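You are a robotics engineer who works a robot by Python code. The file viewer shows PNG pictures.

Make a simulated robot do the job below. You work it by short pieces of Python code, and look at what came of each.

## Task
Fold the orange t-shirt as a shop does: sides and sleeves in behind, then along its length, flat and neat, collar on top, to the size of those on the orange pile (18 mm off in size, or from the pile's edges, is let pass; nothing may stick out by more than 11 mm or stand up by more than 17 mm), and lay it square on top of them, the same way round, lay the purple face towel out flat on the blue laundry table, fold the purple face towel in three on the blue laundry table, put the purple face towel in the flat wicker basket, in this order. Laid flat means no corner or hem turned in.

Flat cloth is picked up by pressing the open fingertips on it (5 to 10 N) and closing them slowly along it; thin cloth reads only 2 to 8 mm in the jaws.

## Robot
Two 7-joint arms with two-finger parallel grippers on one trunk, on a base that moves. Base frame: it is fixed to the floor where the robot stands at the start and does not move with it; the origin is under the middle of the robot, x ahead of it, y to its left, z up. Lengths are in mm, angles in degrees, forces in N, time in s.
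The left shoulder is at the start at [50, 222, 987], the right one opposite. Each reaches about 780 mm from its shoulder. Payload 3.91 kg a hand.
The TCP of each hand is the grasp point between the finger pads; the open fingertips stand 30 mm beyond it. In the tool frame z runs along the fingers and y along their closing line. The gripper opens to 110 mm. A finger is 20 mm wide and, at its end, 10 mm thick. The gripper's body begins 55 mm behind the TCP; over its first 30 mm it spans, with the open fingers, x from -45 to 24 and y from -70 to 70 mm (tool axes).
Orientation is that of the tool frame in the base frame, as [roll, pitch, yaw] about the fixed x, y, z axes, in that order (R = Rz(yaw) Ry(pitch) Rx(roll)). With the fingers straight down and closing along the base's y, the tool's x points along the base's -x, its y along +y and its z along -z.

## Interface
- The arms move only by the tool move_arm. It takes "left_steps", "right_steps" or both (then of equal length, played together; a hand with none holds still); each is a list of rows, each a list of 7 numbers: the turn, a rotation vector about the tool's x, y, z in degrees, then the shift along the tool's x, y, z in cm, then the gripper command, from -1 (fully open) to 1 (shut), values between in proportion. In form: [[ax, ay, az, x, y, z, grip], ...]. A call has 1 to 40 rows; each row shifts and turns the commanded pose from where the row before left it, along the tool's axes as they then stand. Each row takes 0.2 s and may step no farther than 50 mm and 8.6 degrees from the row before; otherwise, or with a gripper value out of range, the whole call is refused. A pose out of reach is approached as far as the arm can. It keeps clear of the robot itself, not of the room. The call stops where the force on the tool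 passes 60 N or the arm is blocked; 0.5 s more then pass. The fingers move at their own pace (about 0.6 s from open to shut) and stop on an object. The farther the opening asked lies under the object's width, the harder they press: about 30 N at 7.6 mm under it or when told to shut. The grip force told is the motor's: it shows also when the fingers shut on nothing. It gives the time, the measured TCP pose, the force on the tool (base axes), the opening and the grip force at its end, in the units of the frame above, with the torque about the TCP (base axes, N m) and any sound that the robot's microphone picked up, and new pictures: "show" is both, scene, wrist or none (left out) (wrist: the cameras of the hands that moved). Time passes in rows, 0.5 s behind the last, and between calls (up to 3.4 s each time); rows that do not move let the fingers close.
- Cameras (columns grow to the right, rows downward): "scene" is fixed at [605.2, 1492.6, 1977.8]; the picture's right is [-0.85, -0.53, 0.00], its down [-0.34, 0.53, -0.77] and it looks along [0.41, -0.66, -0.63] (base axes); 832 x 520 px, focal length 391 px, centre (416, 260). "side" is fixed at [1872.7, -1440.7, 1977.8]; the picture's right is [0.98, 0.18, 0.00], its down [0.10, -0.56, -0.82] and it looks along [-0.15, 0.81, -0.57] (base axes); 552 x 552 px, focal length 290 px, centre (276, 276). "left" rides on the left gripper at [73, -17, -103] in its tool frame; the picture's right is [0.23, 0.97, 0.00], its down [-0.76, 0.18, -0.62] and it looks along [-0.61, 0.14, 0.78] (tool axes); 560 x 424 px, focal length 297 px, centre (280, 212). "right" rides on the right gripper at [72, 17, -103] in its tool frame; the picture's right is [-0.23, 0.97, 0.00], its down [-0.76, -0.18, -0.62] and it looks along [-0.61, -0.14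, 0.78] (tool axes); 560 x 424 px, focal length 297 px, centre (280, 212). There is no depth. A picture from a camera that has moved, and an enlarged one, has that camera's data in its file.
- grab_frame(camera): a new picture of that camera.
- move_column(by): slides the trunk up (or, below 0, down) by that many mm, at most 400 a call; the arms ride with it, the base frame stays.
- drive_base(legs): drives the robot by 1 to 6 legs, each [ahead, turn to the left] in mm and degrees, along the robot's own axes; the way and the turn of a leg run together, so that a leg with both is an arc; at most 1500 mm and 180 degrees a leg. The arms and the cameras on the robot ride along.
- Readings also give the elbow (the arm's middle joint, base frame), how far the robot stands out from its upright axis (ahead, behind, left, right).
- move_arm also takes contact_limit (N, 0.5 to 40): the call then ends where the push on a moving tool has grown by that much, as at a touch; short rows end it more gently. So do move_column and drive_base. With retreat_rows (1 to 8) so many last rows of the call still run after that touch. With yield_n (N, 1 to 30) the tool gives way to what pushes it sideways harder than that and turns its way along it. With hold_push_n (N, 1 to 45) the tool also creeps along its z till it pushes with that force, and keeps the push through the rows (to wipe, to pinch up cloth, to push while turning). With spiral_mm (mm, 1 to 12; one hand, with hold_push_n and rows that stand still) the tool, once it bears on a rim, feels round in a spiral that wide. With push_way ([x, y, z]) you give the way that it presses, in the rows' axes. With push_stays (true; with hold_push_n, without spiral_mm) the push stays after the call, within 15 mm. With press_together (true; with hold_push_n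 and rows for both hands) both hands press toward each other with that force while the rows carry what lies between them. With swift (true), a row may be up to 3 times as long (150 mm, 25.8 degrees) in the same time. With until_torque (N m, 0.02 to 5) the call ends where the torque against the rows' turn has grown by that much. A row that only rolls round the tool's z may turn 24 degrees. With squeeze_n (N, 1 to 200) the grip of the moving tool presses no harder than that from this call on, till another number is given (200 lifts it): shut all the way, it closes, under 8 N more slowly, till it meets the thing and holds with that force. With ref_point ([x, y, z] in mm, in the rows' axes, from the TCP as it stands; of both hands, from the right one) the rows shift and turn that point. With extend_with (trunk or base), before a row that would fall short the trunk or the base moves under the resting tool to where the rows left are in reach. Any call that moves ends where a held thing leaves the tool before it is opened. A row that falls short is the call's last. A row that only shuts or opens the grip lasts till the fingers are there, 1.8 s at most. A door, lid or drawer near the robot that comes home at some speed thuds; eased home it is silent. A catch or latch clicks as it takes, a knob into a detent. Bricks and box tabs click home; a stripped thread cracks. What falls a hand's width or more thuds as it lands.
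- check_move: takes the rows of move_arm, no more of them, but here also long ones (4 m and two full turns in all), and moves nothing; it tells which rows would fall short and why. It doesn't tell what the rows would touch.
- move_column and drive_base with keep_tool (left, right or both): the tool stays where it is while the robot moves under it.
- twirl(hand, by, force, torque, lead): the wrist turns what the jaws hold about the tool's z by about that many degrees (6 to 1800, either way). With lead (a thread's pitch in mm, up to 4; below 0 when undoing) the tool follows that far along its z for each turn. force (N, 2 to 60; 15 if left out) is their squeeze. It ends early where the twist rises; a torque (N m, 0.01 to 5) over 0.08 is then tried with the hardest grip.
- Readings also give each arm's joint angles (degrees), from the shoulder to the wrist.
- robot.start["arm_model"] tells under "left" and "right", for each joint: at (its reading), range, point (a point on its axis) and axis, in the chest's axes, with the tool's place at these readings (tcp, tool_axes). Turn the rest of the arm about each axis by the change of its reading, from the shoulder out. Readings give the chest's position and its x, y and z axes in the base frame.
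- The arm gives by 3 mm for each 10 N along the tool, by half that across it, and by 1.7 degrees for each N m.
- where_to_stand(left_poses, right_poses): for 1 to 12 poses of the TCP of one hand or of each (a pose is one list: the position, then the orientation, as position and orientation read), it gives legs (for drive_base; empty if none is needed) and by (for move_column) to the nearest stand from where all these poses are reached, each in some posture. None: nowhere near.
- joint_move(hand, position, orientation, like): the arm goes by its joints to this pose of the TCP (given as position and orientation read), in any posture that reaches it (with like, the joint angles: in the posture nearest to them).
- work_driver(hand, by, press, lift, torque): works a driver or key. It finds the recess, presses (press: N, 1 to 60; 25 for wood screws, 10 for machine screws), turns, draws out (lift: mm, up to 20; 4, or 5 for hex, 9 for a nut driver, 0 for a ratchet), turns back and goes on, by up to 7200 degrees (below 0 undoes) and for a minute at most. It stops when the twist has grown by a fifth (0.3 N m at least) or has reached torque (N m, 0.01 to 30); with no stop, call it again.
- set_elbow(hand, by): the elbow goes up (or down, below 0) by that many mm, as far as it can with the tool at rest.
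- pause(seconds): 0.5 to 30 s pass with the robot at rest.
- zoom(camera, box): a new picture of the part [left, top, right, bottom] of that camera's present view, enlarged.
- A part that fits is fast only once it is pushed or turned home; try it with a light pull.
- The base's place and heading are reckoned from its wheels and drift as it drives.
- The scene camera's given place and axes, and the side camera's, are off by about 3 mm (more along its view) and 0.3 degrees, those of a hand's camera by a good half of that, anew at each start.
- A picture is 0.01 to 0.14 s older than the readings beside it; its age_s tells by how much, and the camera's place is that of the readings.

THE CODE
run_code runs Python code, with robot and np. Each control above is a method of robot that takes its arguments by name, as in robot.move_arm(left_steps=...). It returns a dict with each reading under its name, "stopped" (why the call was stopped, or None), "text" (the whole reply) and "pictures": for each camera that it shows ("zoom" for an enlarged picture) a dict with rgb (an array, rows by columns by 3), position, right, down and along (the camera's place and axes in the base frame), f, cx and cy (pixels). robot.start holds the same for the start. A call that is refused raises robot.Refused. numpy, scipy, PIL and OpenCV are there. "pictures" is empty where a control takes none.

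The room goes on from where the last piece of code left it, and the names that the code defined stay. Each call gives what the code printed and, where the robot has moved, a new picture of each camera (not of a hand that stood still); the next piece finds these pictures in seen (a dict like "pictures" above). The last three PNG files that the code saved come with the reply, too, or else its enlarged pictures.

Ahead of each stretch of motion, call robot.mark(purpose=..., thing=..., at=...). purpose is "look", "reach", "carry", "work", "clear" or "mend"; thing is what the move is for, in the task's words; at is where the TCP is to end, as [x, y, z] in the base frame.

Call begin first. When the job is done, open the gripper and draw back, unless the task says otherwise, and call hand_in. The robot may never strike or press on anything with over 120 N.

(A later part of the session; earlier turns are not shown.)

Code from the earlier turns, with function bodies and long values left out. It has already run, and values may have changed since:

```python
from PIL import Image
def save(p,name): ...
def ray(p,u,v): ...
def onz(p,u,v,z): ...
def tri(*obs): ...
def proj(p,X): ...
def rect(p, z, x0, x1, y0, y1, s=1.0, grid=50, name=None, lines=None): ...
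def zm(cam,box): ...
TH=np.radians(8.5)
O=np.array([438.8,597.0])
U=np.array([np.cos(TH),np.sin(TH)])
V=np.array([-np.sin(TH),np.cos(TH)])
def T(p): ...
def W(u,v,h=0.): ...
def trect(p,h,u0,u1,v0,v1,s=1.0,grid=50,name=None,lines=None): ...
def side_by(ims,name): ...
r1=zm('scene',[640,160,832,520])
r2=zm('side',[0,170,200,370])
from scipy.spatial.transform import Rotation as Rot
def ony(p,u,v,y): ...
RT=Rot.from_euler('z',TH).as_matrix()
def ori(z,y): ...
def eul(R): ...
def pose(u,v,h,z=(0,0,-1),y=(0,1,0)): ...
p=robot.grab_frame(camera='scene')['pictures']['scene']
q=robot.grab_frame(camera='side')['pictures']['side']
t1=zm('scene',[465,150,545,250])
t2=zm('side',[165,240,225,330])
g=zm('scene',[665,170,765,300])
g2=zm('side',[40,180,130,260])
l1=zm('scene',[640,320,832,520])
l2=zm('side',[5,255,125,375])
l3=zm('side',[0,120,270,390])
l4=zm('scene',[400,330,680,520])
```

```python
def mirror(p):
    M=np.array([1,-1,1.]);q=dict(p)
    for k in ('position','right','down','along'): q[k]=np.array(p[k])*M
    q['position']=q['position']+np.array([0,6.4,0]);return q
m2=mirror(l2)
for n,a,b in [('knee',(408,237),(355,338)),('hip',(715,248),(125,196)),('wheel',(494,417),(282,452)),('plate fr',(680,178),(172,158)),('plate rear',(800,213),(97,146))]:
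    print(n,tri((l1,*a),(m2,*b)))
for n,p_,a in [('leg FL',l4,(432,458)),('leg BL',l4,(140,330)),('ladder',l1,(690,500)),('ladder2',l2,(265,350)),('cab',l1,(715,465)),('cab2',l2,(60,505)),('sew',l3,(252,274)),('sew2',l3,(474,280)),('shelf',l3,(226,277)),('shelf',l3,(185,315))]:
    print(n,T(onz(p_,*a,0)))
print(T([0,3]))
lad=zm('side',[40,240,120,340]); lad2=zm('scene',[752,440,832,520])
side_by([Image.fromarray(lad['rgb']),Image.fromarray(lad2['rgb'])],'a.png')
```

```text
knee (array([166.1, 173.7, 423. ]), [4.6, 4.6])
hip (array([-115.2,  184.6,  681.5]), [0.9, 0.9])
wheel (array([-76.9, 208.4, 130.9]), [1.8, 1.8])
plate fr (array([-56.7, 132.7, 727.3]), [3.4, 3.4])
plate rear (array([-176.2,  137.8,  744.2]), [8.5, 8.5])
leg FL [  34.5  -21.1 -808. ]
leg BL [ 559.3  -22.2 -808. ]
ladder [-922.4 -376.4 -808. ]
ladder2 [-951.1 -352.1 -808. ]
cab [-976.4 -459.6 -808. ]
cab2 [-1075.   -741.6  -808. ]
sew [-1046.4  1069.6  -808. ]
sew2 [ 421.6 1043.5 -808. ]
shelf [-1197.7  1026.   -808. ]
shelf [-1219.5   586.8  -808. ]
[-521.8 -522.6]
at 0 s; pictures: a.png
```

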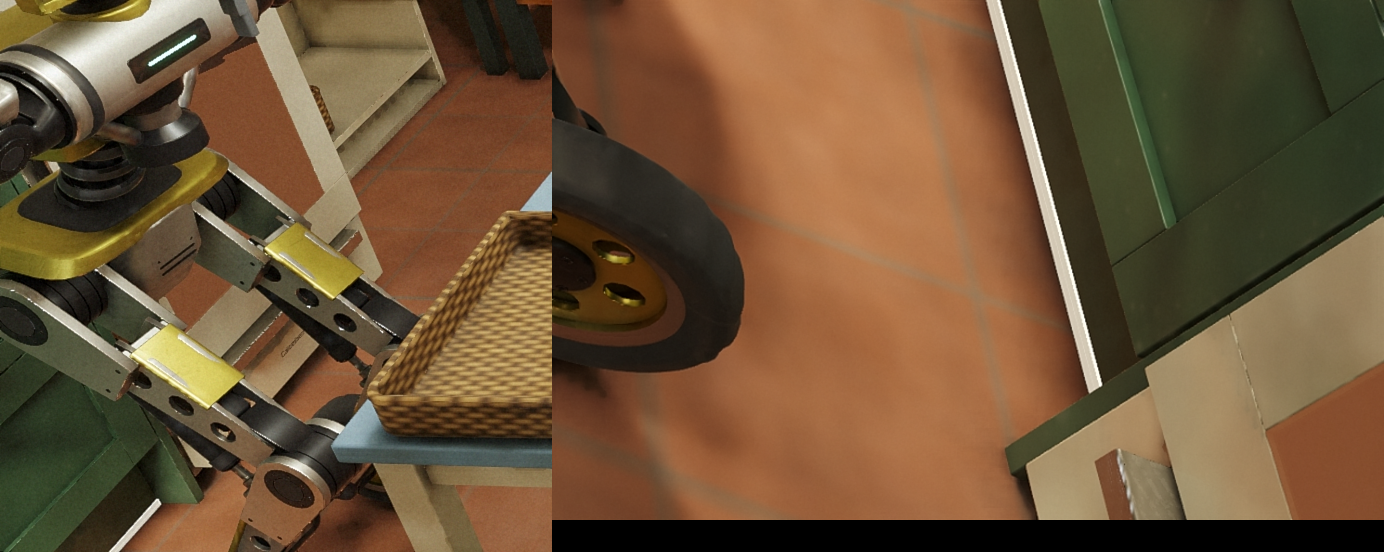

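```python
from scipy.optimize import least_squares
AM=robot.start['arm_model']
def fk(hand,q,full=False):
    m=AM[hand];R=np.eye(3);t=np.zeros(3);pts=[]
    for i in range(7):
        a=np.array(m['axis'][i]);a=a/np.linalg.norm(a);p=np.array(m['point'][i])
        pts.append(R@p+t)
        Ri=Rot.from_rotvec(a*np.radians(q[i]-m['at'][i])).as_matrix()
        t=R@(p-Ri@p)+t;R=R@Ri
    P=R@np.array(m['tcp'])+t;Rt=R@np.array(m['tool_axes']).T
    return (P,Rt,pts) if full else (P,Rt)
def ik(hand,P,R,q0,wreg=0.02):
    lo,hi=np.array(AM[hand]['range']).T
    q0=np.clip(q0,lo+1.1,hi-1.1)
    def f(q):
        p,r=fk(hand,q);return np.r_[p-P,Rot.from_matrix(r@R.T).as_rotvec()*300,wreg*(q-q0)]
    s=least_squares(f,q0,bounds=(lo+1,hi-1),max_nfev=60)
    return s.x,np.linalg.norm(s.fun[:6])
def to_chest(st,P,R):
    # st=(u,v,heading rel table,trunk)
    c=W(st[0],st[1]);c[2]=986.7+st[3];Rc=Rot.from_euler('z',TH+np.radians(st[2])).as_matrix()
    return Rc.T@(P-c),Rc.T@R
def tool(tu=0,tv=0,yaw=0):
    # fingers lean: tu toward +u (about closing axis), tv toward +v; closing along v turned by yaw
    R0=np.diag([-1.,1,-1])
    return RT@Rot.from_euler('z',yaw,degrees=True).as_matrix()@Rot.from_euler('x',tv,degrees=True).as_matrix()@Rot.from_euler('y',-tu,degrees=True).as_matrix()@R0
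def tcp_of(tip,R): return W(*tip)-R[:,2]*30
def evalseq(hand,st,seq,q=None):
    q=np.array(robot.start[hand+'_joint angles']) if q is None else q
    for tip,o in seq:
        R=tool(*o);P,Rc=to_chest(st,tcp_of(tip,R),R)
        q,e=ik(hand,P,Rc,q);pts=fk(hand,q,True)[2]
        print(hand,tip,o,'err %.1f'%e,'reach %.0f'%np.linalg.norm(pts[5]-pts[1]),q.round(),'wrist',pts[5].round(),'elb',pts[3].round())
print(tool(30,0).round(2)[:,2],tool(0,30).round(2)[:,2])
for st in [(-165,-480,40,120),(-165,-440,30,120)]:
    print(st)
    evalseq('right',st,[((503,-247,0),(30,0)),((503,-200,200),(30,20)),((503,-130,400),(30,40)),((503,-330,200),(30,40)),((503,-520,10),(20,45)),((420,-160,0),(25,0)),((420,-330,180),(25,0)),((420,-500,10),(25,-20))])
    evalseq('left',st,[((62,-247,0),(0,0)),((62,-200,200),(0,20)),((62,-130,400),(0,40)),((62,-330,200),(0,40)),((62,-520,10),(0,45)),((62,-250,0),(0,0)),((62,-410,10),(0,-30))])
```

```text
[ 0.49  0.07 -0.87] [-0.07  0.49 -0.87]
(-165, -480, 40, 120)
right (503, -247, 0) (30, 0) err 0.0 reach 540 [ 100.   11. -146.   54.  -80.   49.  -94.] wrist [ 577. -180. -108.] elb [ 343. -267.   36.]
right (503, -200, 200) (30, 20) err 0.0 reach 523 [ 120.   19. -136.   62.  -74.   50.  -96.] wrist [ 566. -194.   80.] elb [ 304. -306.  131.]
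right (503, -130, 400) (30, 40) err 0.0 reach 580 [ 121.    7. -120.   25.  -61.   60. -113.] wrist [ 574. -184.  247.] elb [ 309. -241.  147.]
right (503, -330, 200) (30, 40) err 0.0 reach 414 [ 126.   59. -128.   98. -102.   39.  -82.] wrist [ 445. -338.   47.] elb [ 192. -470.   86.]
right (503, -520, 10) (20, 45) err 0.1 reach 438 [ 104.   88. -132.   91.  -46.   21. -164.] wrist [ 334. -524. -142.] elb [  80. -519.   -7.]
right (420, -160, 0) (25, 0) err 0.0 reach 562 [  97.   -5. -146.   41.  -66.   57.  -97.] wrist [583. -71. -99.] elb [ 346. -187.   18.]
right (420, -330, 180) (25, 0) err 0.0 reach 431 [ 137.   26. -146.   93.  -73.   62.  -92.] wrist [ 473. -201.   81.] elb [ 247. -344.  188.]
right (420, -500, 10) (25, -20) err 0.0 reach 376 [ 116.   48. -146.  108. -109.   73.  -83.] wrist [ 408. -279. -101.] elb [ 243. -436.   76.]
left (62, -247, 0) (0, 0) err 0.0 reach 342 [ 110.   12. -126.  117.   96.  -54.   57.] wrist [324.  33. -79.] elb [331. 266.  91.]
left (62, -200, 200) (0, 20) err 0.0 reach 349 [ 136.   15. -112.  115.  115.  -82.   47.] wrist [305.  11. 108.] elb [260. 280. 204.]
left (62, -130, 400) (0, 40) err 0.0 reach 427 [ 152.   14. -110.   94.  113. -107.   23.] wrist [308.  14. 270.] elb [191. 278. 257.]
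left (62, -330, 200) (0, 40) err 0.0 reach 390 [ 147.  -20. -104.  104.  126.  -89.   65.] wrist [ 179. -139.   70.] elb [201. 102. 227.]
left (62, -520, 10) (0, 45) err 159.4 reach 403 [  68.  -22. -105.  101.   64. -114.   84.] wrist [ 143. -150. -124.] elb [ 297.   93. -105.]
left (62, -250, 0) (0, 0) err 0.0 reach 342 [ 71.  23. -87. 117.  72. -94.  53.] wrist [322.  30. -79.] elb [317. 319. -93.]
left (62, -410, 10) (0, -30) err 0.0 reach 346 [ 58.  14. -81. 116.  78. -78.  56.] wrist [290.  -8. -98.] elb [ 299.  275. -155.]
(-165, -440, 30, 120)
right (503, -247, 0) (30, 0) err 0.0 reach 552 [  98.    1. -146.   48.  -75.   48. -101.] wrist [ 580. -112. -108.] elb [ 347. -218.   26.]
right (503, -200, 200) (30, 20) err 0.0 reach 535 [ 118.   10. -134.   56.  -68.   49. -104.] wrist [ 571. -128.   80.] elb [ 318. -260.  126.]
right (503, -130, 400) (30, 40) err 4.1 reach 587 [ 117.   -7. -114.    8.  -57.   64. -124.] wrist [ 573. -117.  245.] elb [ 316. -169.  125.]
right (503, -330, 200) (30, 40) err 0.0 reach 435 [ 122.   49. -126.   92.  -93.   33.  -90.] wrist [ 477. -290.   47.] elb [ 233. -436.   99.]
right (503, -520, 10) (20, 45) err 0.0 reach 465 [  81.   76. -106.   83.  -44.   27. -169.] wrist [ 400. -492. -142.] elb [ 139. -506.  -20.]
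right (420, -160, 0) (25, 0) err 0.0 reach 569 [  93.  -11. -136.   36.  -75.   60. -101.] wrist [566.  -4. -99.] elb [ 340. -154.   -0.]
right (420, -330, 180) (25, 0) err 0.0 reach 444 [ 131.   23. -136.   89.  -76.   63.  -96.] wrist [ 481. -151.   81.] elb [ 270. -325.  173.]
right (420, -500, 10) (25, -20) err 0.0 reach 394 [ 115.   37. -146.  104. -106.   67.  -87.] wrist [ 430. -239. -101.] elb [ 277. -394.   88.]
left (62, -247, 0) (0, 0) err 0.0 reach 306 [ 109.   16. -125.  125.   89.  -55.   73.] wrist [293.  54. -79.] elb [328. 289.  85.]
left (62, -200, 200) (0, 20) err 0.0 reach 318 [ 134.   19. -108.  122.  117.  -87.   61.] wrist [279.  29. 108.] elb [259. 303. 197.]
left (62, -130, 400) (0, 40) err 0.0 reach 403 [ 155.   19. -108.  101.  118. -114.   34.] wrist [281.  33. 270.] elb [177. 302. 258.]
left (62, -330, 200) (0, 40) err 0.0 reach 392 [ 147.  -20. -104.  104.  131.  -92.   72.] wrist [ 181. -141.   70.] elb [203. 101. 226.]
left (62, -520, 10) (0, 45) err 162.1 reach 417 [  69.  -22. -103.   97.   71. -114.   92.] wrist [ 164. -161. -119.] elb [300.  93. -99.]
left (62, -250, 0) (0, 0) err 0.0 reach 306 [ 71.  27. -89. 125.  72. -93.  67.] wrist [292.  51. -79.] elb [309. 339. -89.]
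left (62, -410, 10) (0, -30) err 0.0 reach 320 [ 58.  17. -83. 122.  72. -74.  70.] wrist [267.   8. -98.] elb [ 298.  290. -152.]
at 0 s; pictures: none, as the robot has not moved
```

```python
def tool(tu=0,tv=0,yaw=0):
    # yaw of the hand about the vertical (0: closing along v, camera on the -u side); then lean toward +u by tu and toward +v by tv
    R0=np.diag([-1.,1,-1])
    return RT@Rot.from_euler('x',tv,degrees=True).as_matrix()@Rot.from_euler('y',-tu,degrees=True).as_matrix()@Rot.from_euler('z',yaw,degrees=True).as_matrix()@R0
def rows_between(P0,R0,P1,R1,g):
    w=Rot.from_matrix(R0.T@R1).as_rotvec(degrees=True); d=R0.T@(P1-P0)/10
    return [float(a) for a in list(w)+list(d)+[g]]
def cur(hand,r): return np.array(r[hand+'_position'],float),Rot.from_euler('xyz',r[hand+'_orientation'],degrees=True).as_matrix()
last=robot.start
def emu(st,seqs):
    kw={}
    for hand,seq in seqs.items():
        P,R=cur(hand,last);rows=[]
        for tip,o in seq:
            Rw=tool(*o);Pc,Rc=to_chest(st,tcp_of(tip,Rw),Rw)
            A=np.array(last['chest axes']).T
            P1=A@Pc+np.array(last['chest position']);R1=A@Rc
            rows.append(rows_between(P,R,P1,R1,-1));P,R=P1,R1
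        kw[hand+'_steps']=rows
    return robot.check_move(**kw)
def mk(u,yaw,vA,vB):
    return [((u,-445,100),(0,0,yaw)),((u,-445,0),(0,0,yaw)),((u,-445,200),(0,-10,yaw)),((u,vA-370,400),(0,-30,yaw)),((u,vA-190,200),(0,-35,yaw)),((u,vA,12),(0,-40,yaw)),((u,vA+20,100),(0,-30,yaw)),((u,vB,100),(0,0,yaw)),((u,vB,0),(0,0,yaw))]
for st in [(283,90,-90,200),(283,70,-90,200),(283,100,-90,130)]:
    print(st); r=emu(st,dict(left=mk(503,-180,-170,-520),right=mk(62,-180,-170,-450))); print(r['text'])
evalseq('left',(283,90,-90,200),mk(503,-180,-170,-520));evalseq('right',(283,90,-90,200),mk(62,-180,-170,-450))
```

```text
(283, 90, -90, 200)
left hand would fall short: row 6, 7, 8 (row 6: joint 4 at its end (1 is at the shoulder); short by 188.0 mm and 3.0 degrees; another posture of the arm reaches the last pose; with extend_with the robot looks for a place from which the rows are in reach)
right hand would fall short: row 6, 7, 8 (row 6: joint 4 at its end (1 is at the shoulder); short by 187.0 mm and 3.0 degrees; another posture of the arm reaches the last pose; with extend_with the robot looks for a place from which the rows are in reach)
(283, 70, -90, 200)
left hand would fall short: row 6, 7, 8 (row 6: joint 4 at its end (1 is at the shoulder); short by 221.0 mm and 4.0 degrees; another posture of the arm reaches the last pose; with extend_with the robot looks for a place from which the rows are in reach)
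right hand would fall short: row 6, 7, 8 (row 6: joint 4 at its end (1 is at the shoulder); short by 221.0 mm and 4.0 degrees; another posture of the arm reaches the last pose; with extend_with the robot looks for a place from which the rows are in reach)
(283, 100, -90, 130)
left hand would fall short: row 6, 7, 8 (row 6: joint 4 at its end (1 is at the shoulder); short by 185.0 mm and 3.0 degrees; another posture of the arm reaches the last pose; with extend_with the robot looks for a place from which the rows are in reach)
right hand would fall short: row 6, 7, 8 (row 6: joint 4 at its end (1 is at the shoulder); short by 185.0 mm and 3.0 degrees; another posture of the arm reaches the last pose; with extend_with the robot looks for a place from which the rows are in reach)
left (503, -445, 100) (0, 0, -180) err 0.0 reach 489 [ 104.   31. -127.   75.  111.  -65.  -54.] wrist [535. 220. -59.] elb [309. 360.  54.]
left (503, -445, 0) (0, 0, -180) err 0.0 reach 510 [  92.   26. -129.   67.  109.  -56.  -56.] wrist [ 535.  220. -159.] elb [324. 341.  -4.]
left (503, -445, 200) (0, -10, -180) err 0.0 reach 448 [ 119.   37. -126.   88.  107.  -67.  -47.] wrist [497. 220.  38.] elb [273. 388. 108.]
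left (503, -540, 400) (0, -30, -180) err 0.0 reach 516 [ 129.   28. -118.   65.  108.  -72.  -58.] wrist [520. 220. 212.] elb [266. 348. 162.]
left (503, -360, 200) (0, -35, -180) err 0.0 reach 274 [ 120.   60. -123.  132.   61.  -65.  -10.] wrist [324. 220.   2.] elb [199. 471.  72.]
left (503, -170, 12) (0, -40, -180) err 13.9 reach 224 [  69.   55. -146.  143.  -19.  -86.   32.] wrist [ 121.  220. -212.] elb [213. 459. -79.]
left (503, -150, 100) (0, -30, -180) err 103.0 reach 224 [ 100.   53. -146.  143.   25.  -65.   21.] wrist [ 221.  216. -145.] elb [237. 454.  18.]
left (503, -520, 100) (0, 0, -180) err 0.1 reach 563 [ 86.  20. -95.  41.  92. -83. -69.] wrist [610. 220. -59.] elb [336. 304. -23.]
left (503, -520, 0) (0, 0, -180) err 0.0 reach 582 [ 75.  11. -95.  23.  92. -73. -78.] wrist [ 610.  220. -159.] elb [336. 259. -77.]
right (62, -445, 100) (0, 0, -180) err 0.0 reach 489 [ 113.   23. -146.   75.  -51.   56.  -61.] wrist [ 535. -221.  -59.] elb [ 313. -326.   93.]
right (62, -445, 0) (0, 0, -180) err 0.0 reach 510 [  99.   20. -146.   67.  -54.   48.  -62.] wrist [ 535. -221. -159.] elb [ 333. -312.   26.]
right (62, -445, 200) (0, -10, -180) err 0.0 reach 448 [ 129.   28. -146.   88.  -56.   55.  -54.] wrist [ 497. -221.   38.] elb [ 268. -350.  158.]
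right (62, -540, 400) (0, -30, -180) err 0.0 reach 515 [ 138.   22. -139.   65.  -54.   63.  -64.] wrist [ 520. -221.  212.] elb [ 250. -323.  197.]
right (62, -360, 200) (0, -35, -180) err 0.0 reach 274 [ 132.   54. -137.  132. -118.   57.   -5.] wrist [ 324. -221.    1.] elb [ 198. -456.  113.]
right (62, -170, 12) (0, -40, -180) err 69.3 reach 224 [  84.   26. -146.  143. -163.   96.   50.] wrist [ 153. -151. -186.] elb [ 320. -341.  -46.]
right (62, -150, 100) (0, -30, -180) err 103.1 reach 224 [  53.   68.  -93.  143. -154.   76.   -5.] wrist [ 221. -219. -145.] elb [ 152. -491.  -79.]
right (62, -450, 100) (0, 0, -180) err 0.0 reach 493 [  72.   34.  -71.   73. -107.   94.  -54.] wrist [ 540. -221.  -59.] elb [ 296. -375.  -73.]
right (62, -450, 0) (0, 0, -180) err 0.0 reach 515 [  64.   31.  -74.   65. -111.   82.  -57.] wrist [ 540. -221. -159.] elb [ 290. -358. -112.]
at 0 s; pictures: scene, side
```

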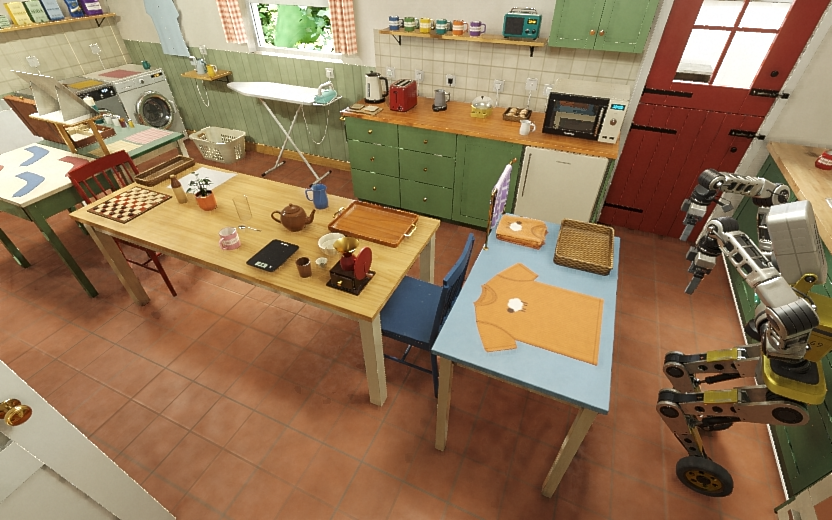

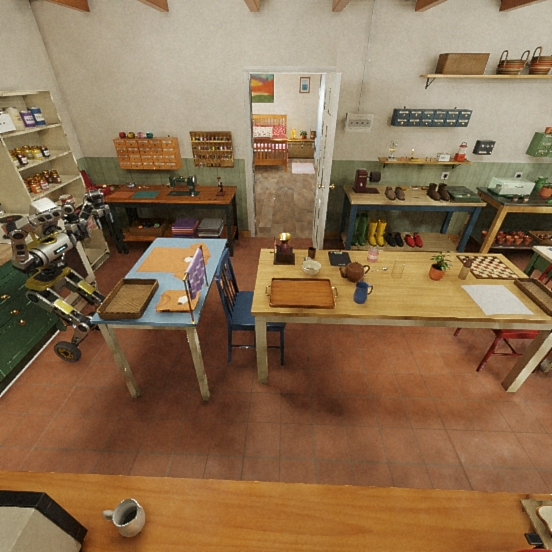

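```python
def brief(r,hands=('left','right')):
    global last
    last=r
    print('t',r.get('clock'),'stopped',r['stopped'],'base',r.get('robot x, y, heading'),'chest',r.get('chest position'))
    for h in hands:
        P,R=cur(h,r)
        print(' ',h,'tip',T(P+30*R[:,2]),'z',(RT.T@R[:,2]).round(2),'y',(RT.T@R[:,1]).round(2),'F',r[h+'_contact_force'],'w',r[h+'_grip_width'],'gf',r[h+'_grasp_force'],'q',np.round(r[h+'_joint angles']).astype(int).tolist())
def simlegs(st,legs):
    u,v,h=st
    for d,t in legs:
        a,b=np.radians(h),np.radians(h+t)
        if abs(t)<1e-6: u+=d*np.cos(a);v+=d*np.sin(a)
        else:
            r=d/np.radians(t);u+=r*(np.sin(b)-np.sin(a));v-=r*(np.cos(b)-np.cos(a))
        h+=t;print(round(u),round(v),round(h,1))
def base_t(r):
    x,y,h=r['robot x, y, heading'];t=T([x,y]);return (t[0],t[1],h-np.degrees(TH))
legs=[[257,98.1],[655,0],[994,-180]]
simlegs(base_t(last),legs)
robot.mark(purpose='reach',thing='orange t-shirt',at=[float(a) for a in W(503,-445,30)])
r=robot.move_column(by=190);brief(r)
r=robot.drive_base(legs=legs);brief(r);print(base_t(r));print(r['text'])
```

```text
-351 -374 90.0
-351 281 90.0
282 281 -90.0
t 2.9 stopped None base [-0.3, 3.2, 0.4] chest [0.2, 0.0, 1176.5]
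  left tip [-145.8 -379.5  473.3] z [-0.  0. -1.] y [0.15 0.99 0.  ] F [0.8, -0.5, -0.6] w 110.0 gf 0.0 q [158, 36, -122, 90, 141, -106, 46]
  right tip [-142.2 -662.2  495.4] z [-0.  0. -1.] y [ 0.15  0.99 -0.  ] F [2.5, -1.3, -1.3] w 110.0 gf 0.0 q [156, 9, -129, 67, -25, 103, -139]
t 18.1 stopped None base [715.0, 888.7, -78.9] chest [714.6, 890.3, 1176.5]
  left tip [532.  -91.9 474.4] z [-0. -0. -1.] y [ 1.    0.05 -0.  ] F [0.3, -0.9, -0.7] w 110.0 gf 0.1 q [158, 36, -121, 90, 141, -107, 46]
  right tip [ 255.8 -149.4  495.9] z [ 0.  0. -1.] y [1.   0.05 0.  ] F [-0.2, -2.4, -1.3] w 110.0 gf 0.1 q [156, 9, -129, 67, -25, 103, -138]
(np.float64(316.3), np.float64(247.7), np.float64(-87.4))
clock: 18.1
left_position: [978.5, 584.7, 1312.4]
left_orientation: [-180.0, 0.0, 101.2]
left_contact_force: [0.3, -0.9, -0.7]
left_moment: [0.05, -0.05, 0.13]
left_grip_width: 110.0
left_grasp_force: 0.1
left_joint angles: [158.5, 36.4, -121.3, 89.5, 141.2, -106.6, 45.5]
left_elbow: [1122.1, 816.0, 1405.0]
right_position: [713.8, 487.0, 1333.9]
right_orientation: [179.9, -0.1, 101.1]
right_contact_force: [-0.2, -2.4, -1.3]
right_moment: [0.15, -0.03, 0.14]
right_grip_width: 110.0
right_grasp_force: 0.1
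right_joint angles: [155.7, 9.4, -128.6, 66.9, -25.1, 103.0, -138.5]
right_elbow: [499.0, 661.0, 1441.0]
trunk travel left (down, up): [-419.0, 64.0]
robot x, y, heading: [715.0, 888.7, -78.9]
stands out: [440.0, 290.0, 460.0, 330.0]
chest position: [714.6, 890.3, 1176.5]
chest axes: [[0.1926, -0.9813, 0.0002], [0.9813, 0.1926, 0.0001], [-0.0001, 0.0001, 1.0]]
cut short: leg 1, 3
at 18 s; pictures: scene, right, left, side
```

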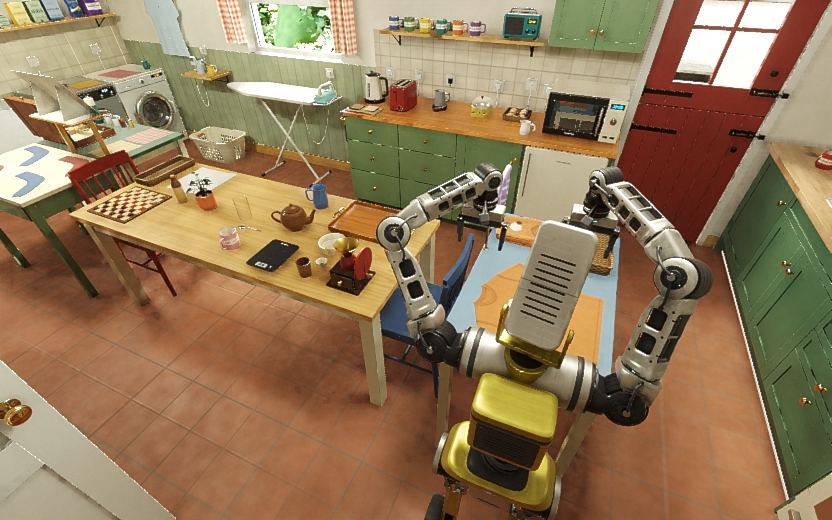

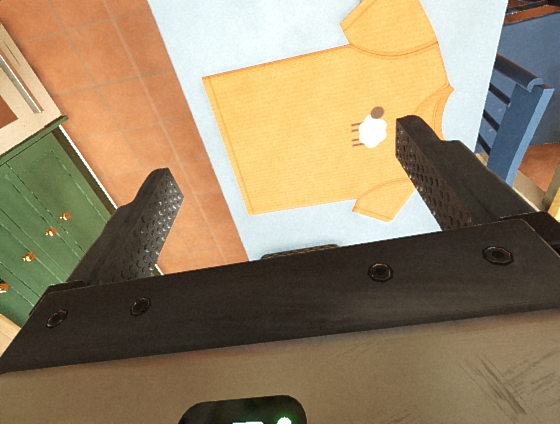

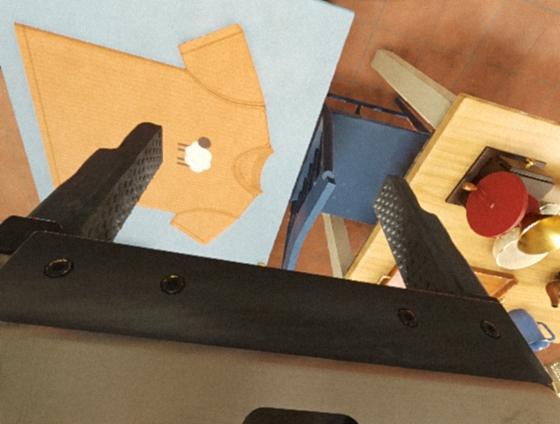

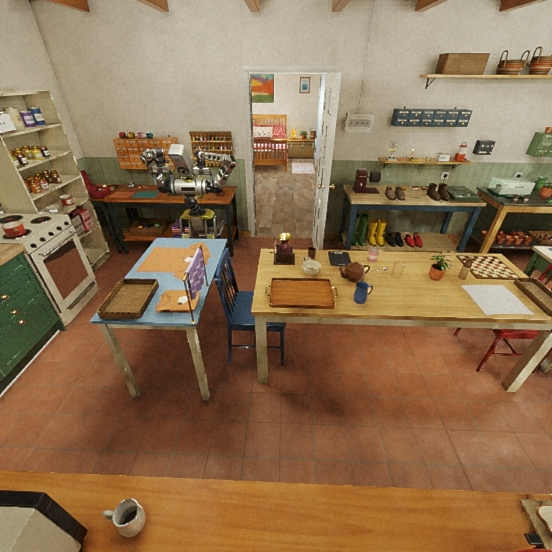

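```python
def hz(cam): 
    return robot.zoom(camera=cam,box=[0,0,560,424])['pictures']['zoom']
pl=seen['left'];pr=seen['right']
side_by([trect(pl,3,-30,650,-700,30,1.0),trect(pr,3,-30,650,-700,30,1.0)],'a.png')
print(pl['position'],pr['position'])
```

```text
[ 948.   652.2 1415.3] [ 716.2  561.5 1436.5]
at 18 s; pictures: a.png
```

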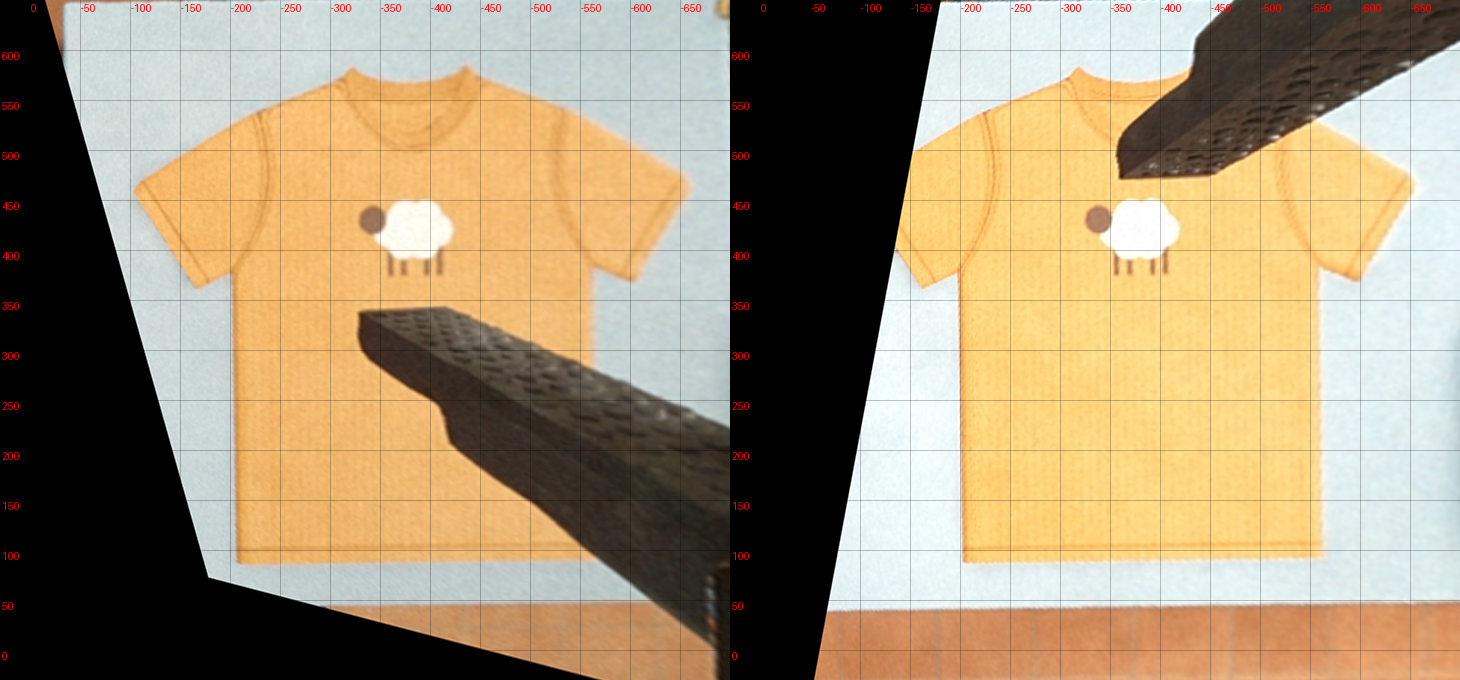

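```python
O0=np.array([438.8,597.0]);TH0=np.radians(8.5)
def rot2(a): return np.array([[np.cos(a),-np.sin(a)],[np.sin(a),np.cos(a)]])
def setframe(o,th):
    global O,TH,U,V,RT
    O=np.array(o,float);TH=th;U=np.array([np.cos(TH),np.sin(TH)]);V=np.array([-np.sin(TH),np.cos(TH)]);RT=Rot.from_euler('z',TH).as_matrix()
def refit(true,seen_):
    A=np.array(true,float);B=np.array([W(*b)[:2] for b in seen_])
    a=A-A.mean(0);b=B-B.mean(0)
    th=np.arctan2((a[:,0]*b[:,1]-a[:,1]*b[:,0]).sum(),(a*b).sum())
    o=B.mean(0)-rot2(th)@A.mean(0)
    print('fit',o,np.degrees(th),'res',(B-(A@rot2(th).T+o)).round(1).tolist())
    setframe(o,th)
def fix(p):
    # fixed camera -> odometry frame
    Rz=Rot.from_euler('z',TH-TH0).as_matrix();q=dict(p)
    for k in('right','down','along'): q[k]=Rz@np.array(p[k])
    q['position']=Rz@(np.array(p['position'])-np.r_[O0,0])+np.r_[O,0];return q
refit([(47,-164),(46,-528),(543,-287),(543,-402),(390,-306),(421,-65),(421,-627)],[(87,-205),(93,-565),(582,-321),(584,-435),(430,-341),(459,-103),(465,-659)])
print(base_t(last))
def mk(u,yaw,vA):
    return [((u,-445,100),(0,0,yaw)),((u,-445,0),(0,0,yaw)),((u,-455,200),(0,-10,yaw)),((u,vA-370,400),(0,-35,yaw)),((u,vA-190,200),(0,-30,yaw)),((u,vA-90,90),(0,-30,yaw)),((u,vA,12),(0,-30,yaw)),((u,vA+20,45),(0,-25,yaw)),((u,vA-50,150),(0,0,yaw))]
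for st,vA in [((283,140,-90,190),-200),((283,140,-90,190),-220),((283,140,-90,190),-240)]:
    print(st,vA); r=emu(st,dict(left=mk(503,-180,vA),right=mk(62,-180,vA))); print(r['text'])
```

```text
fit [481.44251971 562.96502738] 9.20272209257477 res [[1.1, -1.5], [3.0, 2.8], [-1.5, -0.9], [-1.1, 0.1], [-0.9, 0.0], [0.6, -3.2], [-1.2, 2.6]]
(np.float64(282.6), np.float64(284.2), np.float64(-88.10272209257478))
(283, 140, -90, 190) -200
left hand would fall short: row 8 (row 8: joint 4 at its end (1 is at the shoulder); short by 5.0 mm and 0.0 degrees; another posture of the arm reaches the last pose; with extend_with the robot looks for a place from which the rows are in reach)
right hand would fall short: row 8 (row 8: joint 4 at its end (1 is at the shoulder); short by 5.0 mm and 0.0 degrees; another posture of the arm reaches the last pose; with extend_with the robot looks for a place from which the rows are in reach)
(283, 140, -90, 190) -220
left hand would fall short: row 4 (row 4: the arm is stretched; short by 12.0 mm and 1.0 degrees; another posture of the arm reaches the last pose; with extend_with the robot looks for a place from which the rows are in reach)
right hand would fall short: row 4 (row 4: the arm is stretched; short by 11.0 mm and 1.0 degrees; another posture of the arm reaches the last pose; with extend_with the robot looks for a place from which the rows are in reach)
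(283, 140, -90, 190) -240
left hand would fall short: row 4 (row 4: the arm is stretched; short by 50.0 mm and 5.0 degrees; another posture of the arm reaches the last pose; with extend_with the robot looks for a place from which the rows are in reach)
right hand would fall short: row 4 (row 4: the arm is stretched; short by 49.0 mm and 5.0 degrees; another posture of the arm reaches the last pose; with extend_with the robot looks for a place from which the rows are in reach)
at 18 s; pictures: scene, side
```

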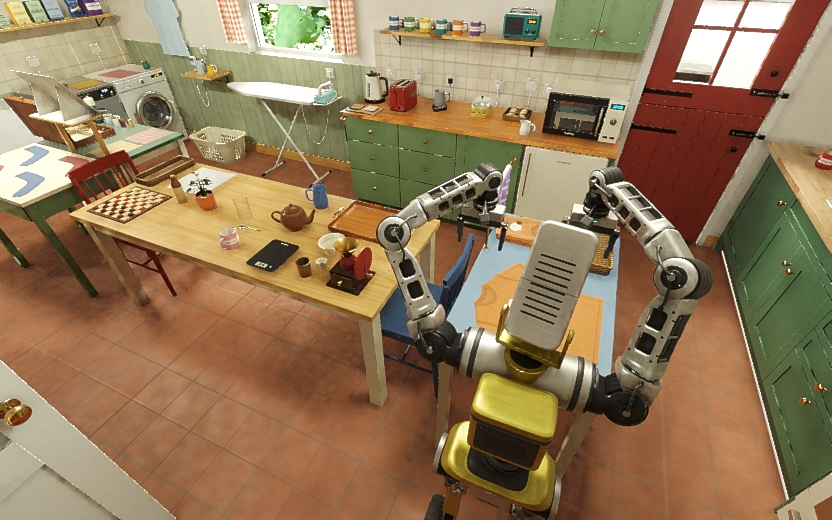

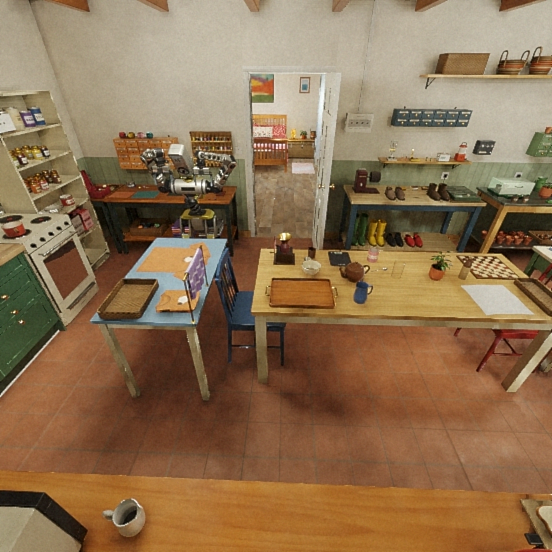

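```python
from scipy.spatial.transform import Slerp
from scipy.interpolate import PchipInterpolator
GW={'left':110.,'right':110.}
def gcmd(w): return float(np.clip(1-2*w/110.,-1,1))
def plan(paths,step=35.,astep=7.5,smooth=True,start=None,nmin=1):
    # paths: hand -> list of (tip(u,v,h), orientation tuple or matrix, opening); same number of waypoints
    D={}
    for h,wp in paths.items():
        P,R=cur(h,last) if not(start and h in start) else start[h]
        tips=[P+30*R[:,2]];Rs=[R];ws=[GW[h]]
        for tip,o,w in wp:
            Rs.append(tool(*o) if isinstance(o,tuple) else o);tips.append(W(*tip));ws.append(ws[-1] if w is None else w)
        D[h]=(np.array(tips),Rs,np.array(ws,float))
    K=len(next(iter(paths.values())))
    seg=np.full(K,0.3)
    for h,(t,Rs,ws) in D.items():
        for k in range(K):
            ang=np.degrees(Rot.from_matrix(Rs[k].T@Rs[k+1]).magnitude())
            seg[k]=max(seg[k],np.linalg.norm(t[k+1]-t[k])/step,ang/astep)
    s=np.r_[0,np.cumsum(seg)];n=max(nmin,int(np.ceil(s[-1]-1e-6)))
    while True:
        ss=np.linspace(0,s[-1],n+1);out={};ok=True
        for h,(t,Rs,ws) in D.items():
            tt=PchipInterpolator(s,t)(ss) if smooth and K>1 else np.stack([np.interp(ss,s,t[:,i]) for i in range(3)],1)
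            RR=Slerp(s,Rot.from_matrix(np.array(Rs)))(np.clip(ss,0,s[-1])).as_matrix();ww=np.interp(ss,s,ws)
            PP=tt-30*RR[:,:,2]
            rows=[rows_between(PP[i],RR[i],PP[i+1],RR[i+1],gcmd(ww[i+1])) for i in range(n)]
            a=np.array(rows)
            if np.linalg.norm(a[:,:3],axis=1).max()>8.5 or np.linalg.norm(a[:,3:6],axis=1).max()>4.95: ok=False
            out[h+'_steps']=rows
        if ok: return out
        n+=1
def go(paths,step=35.,astep=7.5,smooth=True,check=True,dry=False,nmin=1,**kw):
    rows=plan(paths,step,astep,smooth,nmin=nmin);n=len(next(iter(rows.values())))
    if check and n<=40:
        c=robot.check_move(**rows)['text']
        if 'short' in c or dry: print(n,'rows;',c)
        if 'short' in c: raise RuntimeError('falls short')
    if dry: return
    for i in range(0,n,40):
        r=robot.move_arm(**{k:v[i:i+40] for k,v in rows.items()},**kw)
        if r['stopped']: break
    for h,wp in paths.items():
        for _,_,w in wp:
            if w is not None: GW[h]=w
    brief(r,tuple(paths));return r
def drv(legs,**kw):
    r=robot.drive_base(legs=legs,**kw);brief(r,());print('table base',np.round(base_t(r),1),[l for l in r['text'].split('\n') if 'cut' in l or 'sound' in l or 'bump' in l]);return r
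def mark(p,thing,tip): robot.mark(purpose=p,thing=thing,at=[float(round(a)) for a in W(*tip)+[0,0,30]])
mark('reach','orange t-shirt',(503,-445,0))
drv([[146,-1.9]])
r=go(dict(left=[((503,-440,170),(0,0,-180),55),((503,-445,70),(0,0,-180),50)],right=[((75,-440,170),(0,0,-180),55),((63,-445,70),(0,0,-180),50)]),step=45)
```

```text
t 23.7 stopped stopped in leg 1: the robot was blocked (the scanner: something stands in the base's way); the commanded pose is now the measured one base [734.4, 780.3, -80.2] chest [734.9, 780.5, 1176.5]
table base [284.5 174.1 -89.4] []
t 27.2 stopped None base [734.4, 780.4, -80.2] chest [734.9, 780.9, 1176.4]
  left tip [ 503.  -444.6   69.5] z [-0.  0. -1.] y [-0. -1. -0.] F [0.5, -0.8, -0.2] w 50.0 gf 0.0 q [88, 12, -115, 29, 111, -76, -76]
  right tip [  63.7 -445.2   70.4] z [ 0. -0. -1.] y [ 0. -1.  0.] F [-1.4, -2.6, 0.3] w 50.0 gf 0.0 q [91, 14, -124, 33, -60, 73, -76]
at 27 s; pictures: scene, right, left, side
```

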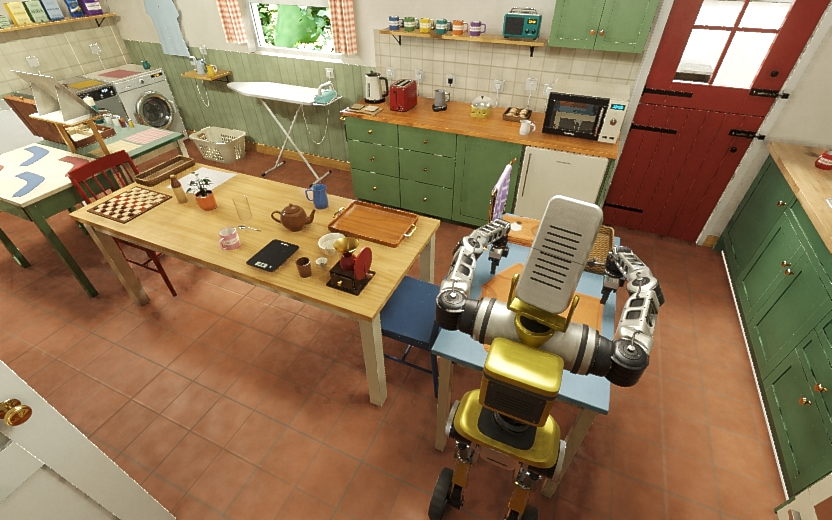

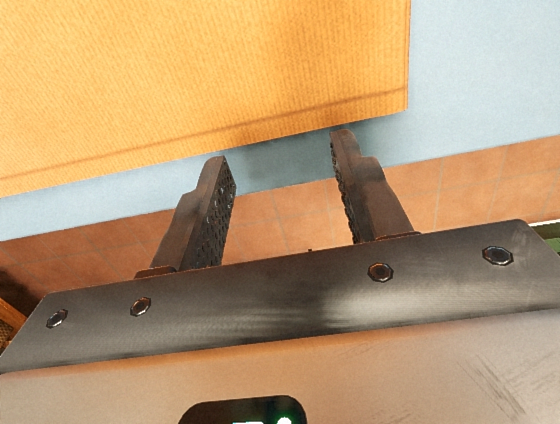

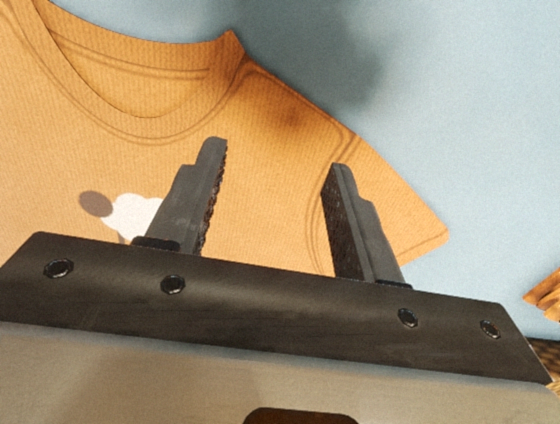

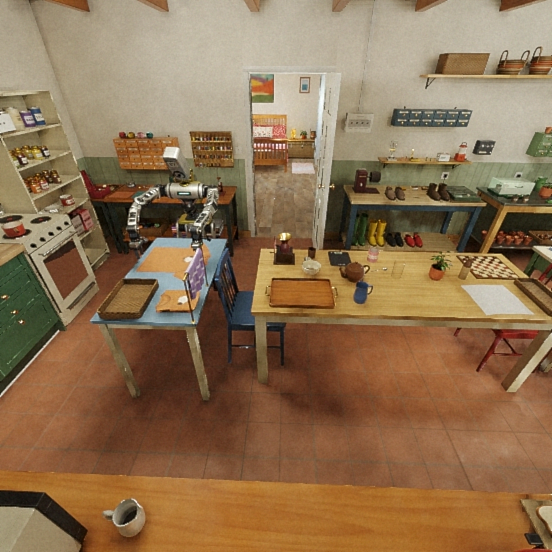

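```python
def foot(hand,r=None,w=None):
    P,R=cur(hand,r or last);tip=P+30*R[:,2];w=w or (r or last)[hand+'_grip_width'];L=[]
    for s in(1,-1):
        L.append([T(tip+R[:,0]*a+R[:,1]*s*b)[:2] for a,b in[(-10,w/2),(10,w/2),(10,w/2+10),(-10,w/2+10),(-10,w/2)]])
    return L
pl2=seen['left'];pr2=seen['right']
side_by([trect(pl2,3,350,600,-640,-260,1.8,lines=foot('left')),trect(pr2,3,-50,200,-640,-260,1.8,lines=foot('right'))],'a.png')
# height of features from the two stands
print(T(tri((pl2,233,29),(pl,261,193))[0]),T(tri((pr2,408,108),(pr,249,216))[0]))
```

```text
[ 541.6 -407.6   -1.3] [  44.6 -533.6   -7.8]
at 27 s; pictures: a.png
```

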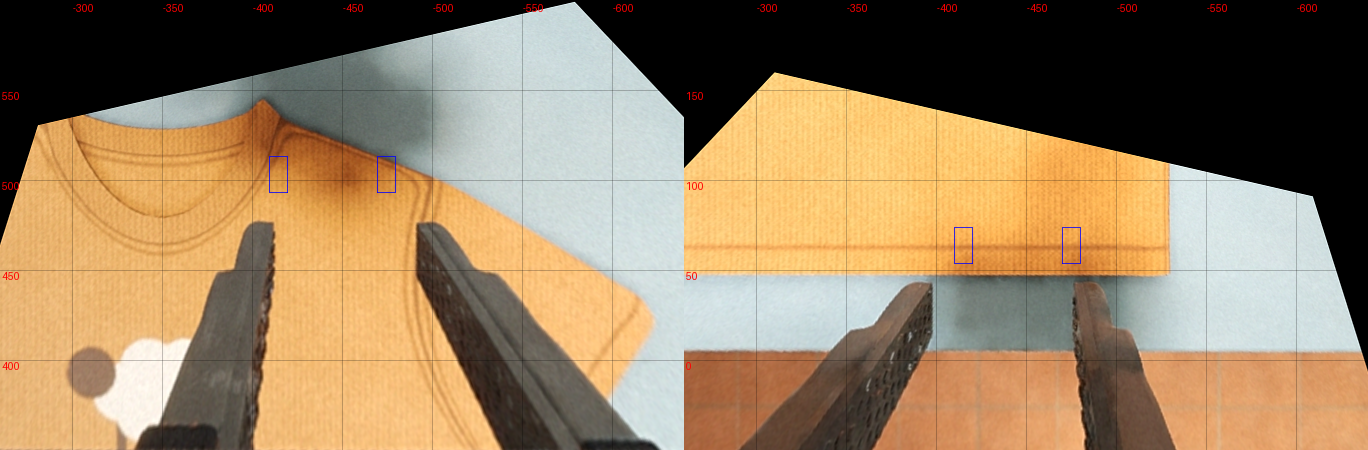

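```python
def still(hands,n,w=None): return {h+'_steps':[[0,0,0,0,0,0,gcmd(GW[h] if w is None else w)]]*n for h in hands}
def press(hands,F=7,n=8):
    r=robot.move_arm(**still(hands,n),hold_push_n=F);brief(r,hands);return r
def close(hands,F=7,n=12,pre=2,post=3,shift=None,**kw):
    rows={}
    for h in hands:
        ws=np.linspace(GW[h],0,n+1)[1:];dy=0 if not shift else shift.get(h,0)/10/n
        rows[h+'_steps']=[[0,0,0,0,0,0,gcmd(GW[h])]]*pre+[[0,0,0,0,dy,0,gcmd(w)] for w in ws]+[[0,0,0,0,0,0,1.]]*post
        GW[h]=0.
    r=robot.move_arm(**rows,hold_push_n=F,**kw);brief(r,hands);return r
B=('left','right')
r=robot.move_column(by=-45);brief(r)
r=go(dict(left=[((502,-448,8),(0,0,-180),50)],right=[((61,-448,8),(0,0,-180),50)]),step=10)
r=press(B,7,7);print(r['text'])
```

```text
t 28.3 stopped None base [734.4, 780.4, -80.2] chest [735.0, 780.7, 1130.2]
  left tip [ 503.  -444.7   25.8] z [-0.  0. -1.] y [-0. -1. -0.] F [-0.1, 0.1, 0.1] w 50.0 gf 0.1 q [89, 12, -116, 30, 113, -76, -76]
  right tip [  63.3 -445.1   25.7] z [ 0. -0. -1.] y [ 0. -1.  0.] F [-0.5, -2.2, -1.2] w 50.0 gf 0.0 q [92, 14, -126, 33, -58, 73, -76]
t 29.2 stopped None base [734.4, 780.3, -80.2] chest [735.1, 780.5, 1130.3]
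  left tip [ 501.4 -447.5    6.8] z [-0. -0. -1.] y [-0. -1.  0.] F [0.7, -0.2, -0.7] w 50.0 gf 0.1 q [86, 10, -116, 25, 112, -75, -78]
  right tip [  61.3 -447.5    7.3] z [ 0.  0. -1.] y [-0.01 -1.   -0.  ] F [-2.4, -1.7, 0.8] w 50.0 gf 0.0 q [88, 12, -125, 28, -58, 73, -78]
t 30.7 stopped None base [734.4, 780.3, -80.2] chest [734.7, 781.6, 1130.5]
  left tip [ 502.1 -447.7   -5.8] z [-0.   -0.01 -1.  ] y [-0.   -1.    0.01] F [-0.7, -0.7, 6.3] w 50.0 gf 0.2 q [83, 8, -115, 20, 112, -75, -80]
  right tip [  61.1 -448.    -5.4] z [-0. -0. -1.] y [-0.01 -1.    0.  ] F [-2.6, -0.3, 6.2] w 50.0 gf 0.0 q [86, 10, -125, 24, -58, 72, -79]
clock: 30.7
left_position: [1048.7, 201.5, 832.2]
left_orientation: [179.7, 0.0, 9.1]
left_contact_force: [-0.7, -0.7, 6.3]
left_mean force: [0.04, -0.54, 1.64]
left_moment: [0.21, -0.13, 0.15]
left_grip_width: 50.0
left_grasp_force: 0.2
left_joint angles: [83.3, 7.9, -114.8, 19.8, 112.2, -75.0, -80.0]
left_elbow: [1034.0, 482.0, 1088.0]
right_position: [613.4, 130.6, 832.6]
right_orientation: [179.8, 0.0, 8.8]
right_contact_force: [-2.6, -0.3, 6.2]
right_mean force: [-1.91, -1.04, 1.55]
right_moment: [0.27, -0.28, 0.16]
right_grip_width: 50.0
right_grasp_force: 0.0
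right_joint angles: [86.0, 10.4, -124.9, 24.1, -58.3, 72.4, -79.2]
right_elbow: [536.0, 398.0, 1098.1]
left joints allow a turn about the tool's z of: [90.0, -260.0]
right joints allow a turn about the tool's z of: [250.0, -90.0]
trunk travel left (down, up): [-374.0, 109.0]
robot x, y, heading: [734.4, 780.3, -80.2]
stands out: [680.0, 290.0, 310.0, 330.0]
chest position: [734.7, 781.6, 1130.5]
chest axes: [[0.1673, -0.9859, 0.0013], [0.9859, 0.1673, 0.0], [-0.0002, 0.0013, 1.0]]
stops so far: 1
at 31 s; pictures: scene, right, left, side
```

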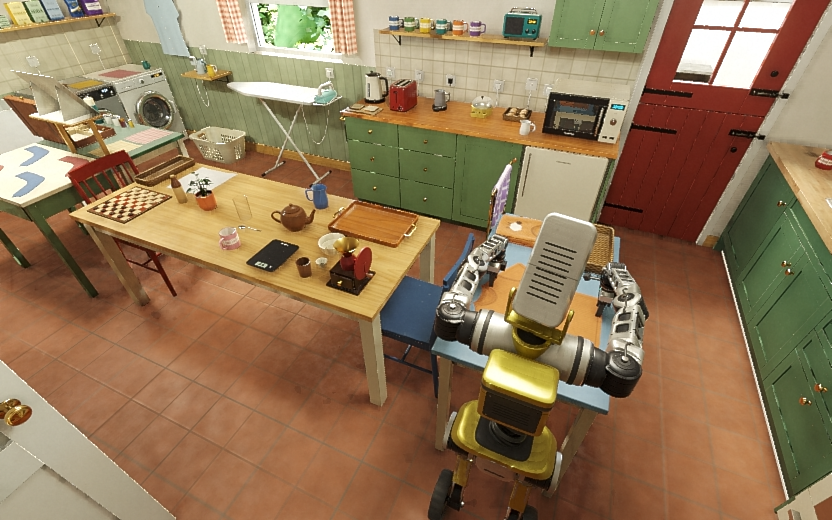

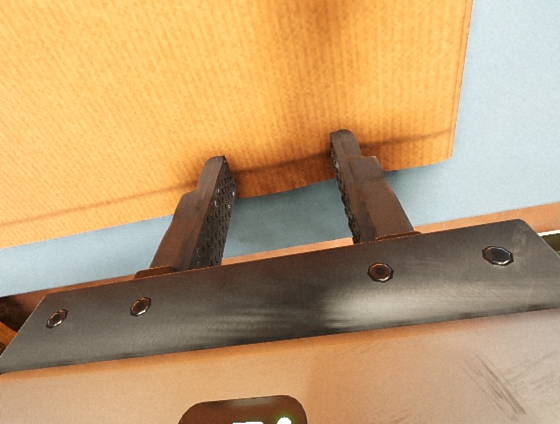

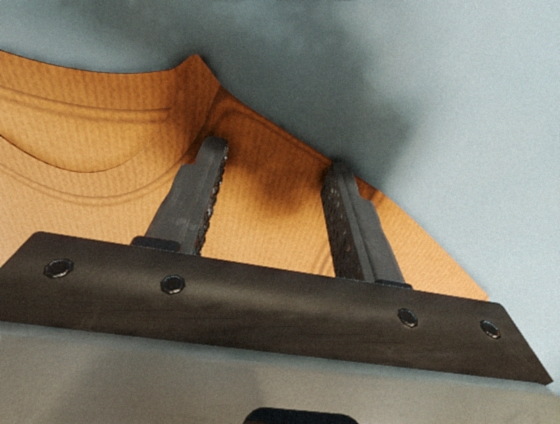

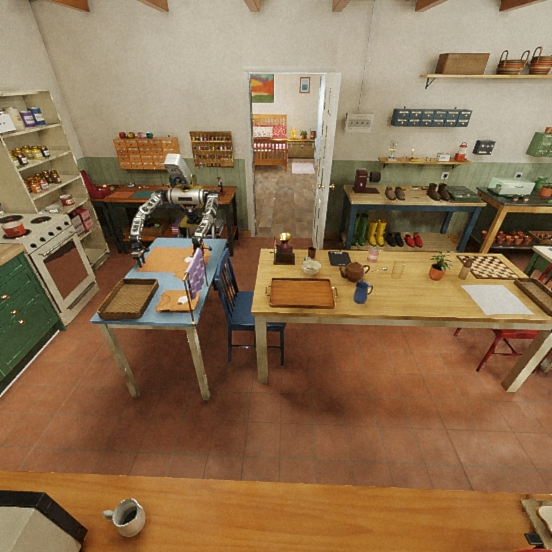

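```python
ZT=802.
def fix(p):
    Rz=Rot.from_euler('z',TH-TH0).as_matrix();q=dict(p)
    for k in('right','down','along'): q[k]=Rz@np.array(p[k])
    q['position']=Rz@(np.array(p['position'])-np.r_[O0,0])+np.r_[O,-6];return q
r=close(B,7,n=12)
a=zm('left',[170,60,410,242]);b=zm('right',[170,60,410,242])
side_by([Image.fromarray(a['rgb']),Image.fromarray(b['rgb'])],'a.png')
```

```text
t 36.0 stopped stopped in row 13 (right hand): the held thing left the tool; the commanded pose is now the measured one base [734.4, 780.3, -80.2] chest [734.8, 780.9, 1130.1]
  left tip [ 5.024e+02 -4.488e+02  5.000e-01] z [ 0. -0. -1.] y [ 0. -1.  0.] F [-0.1, -0.1, 2.4] w 5.0 gf 6.1 q [83, 7, -114, 18, 112, -76, -81]
  right tip [  62.2 -449.3    1.1] z [-0. -0. -1.] y [-0. -1.  0.] F [-2.0, -0.1, 1.4] w 5.0 gf 2.7 q [86, 10, -125, 24, -58, 73, -80]
at 36 s; pictures: scene, right, left, side, a.png
```

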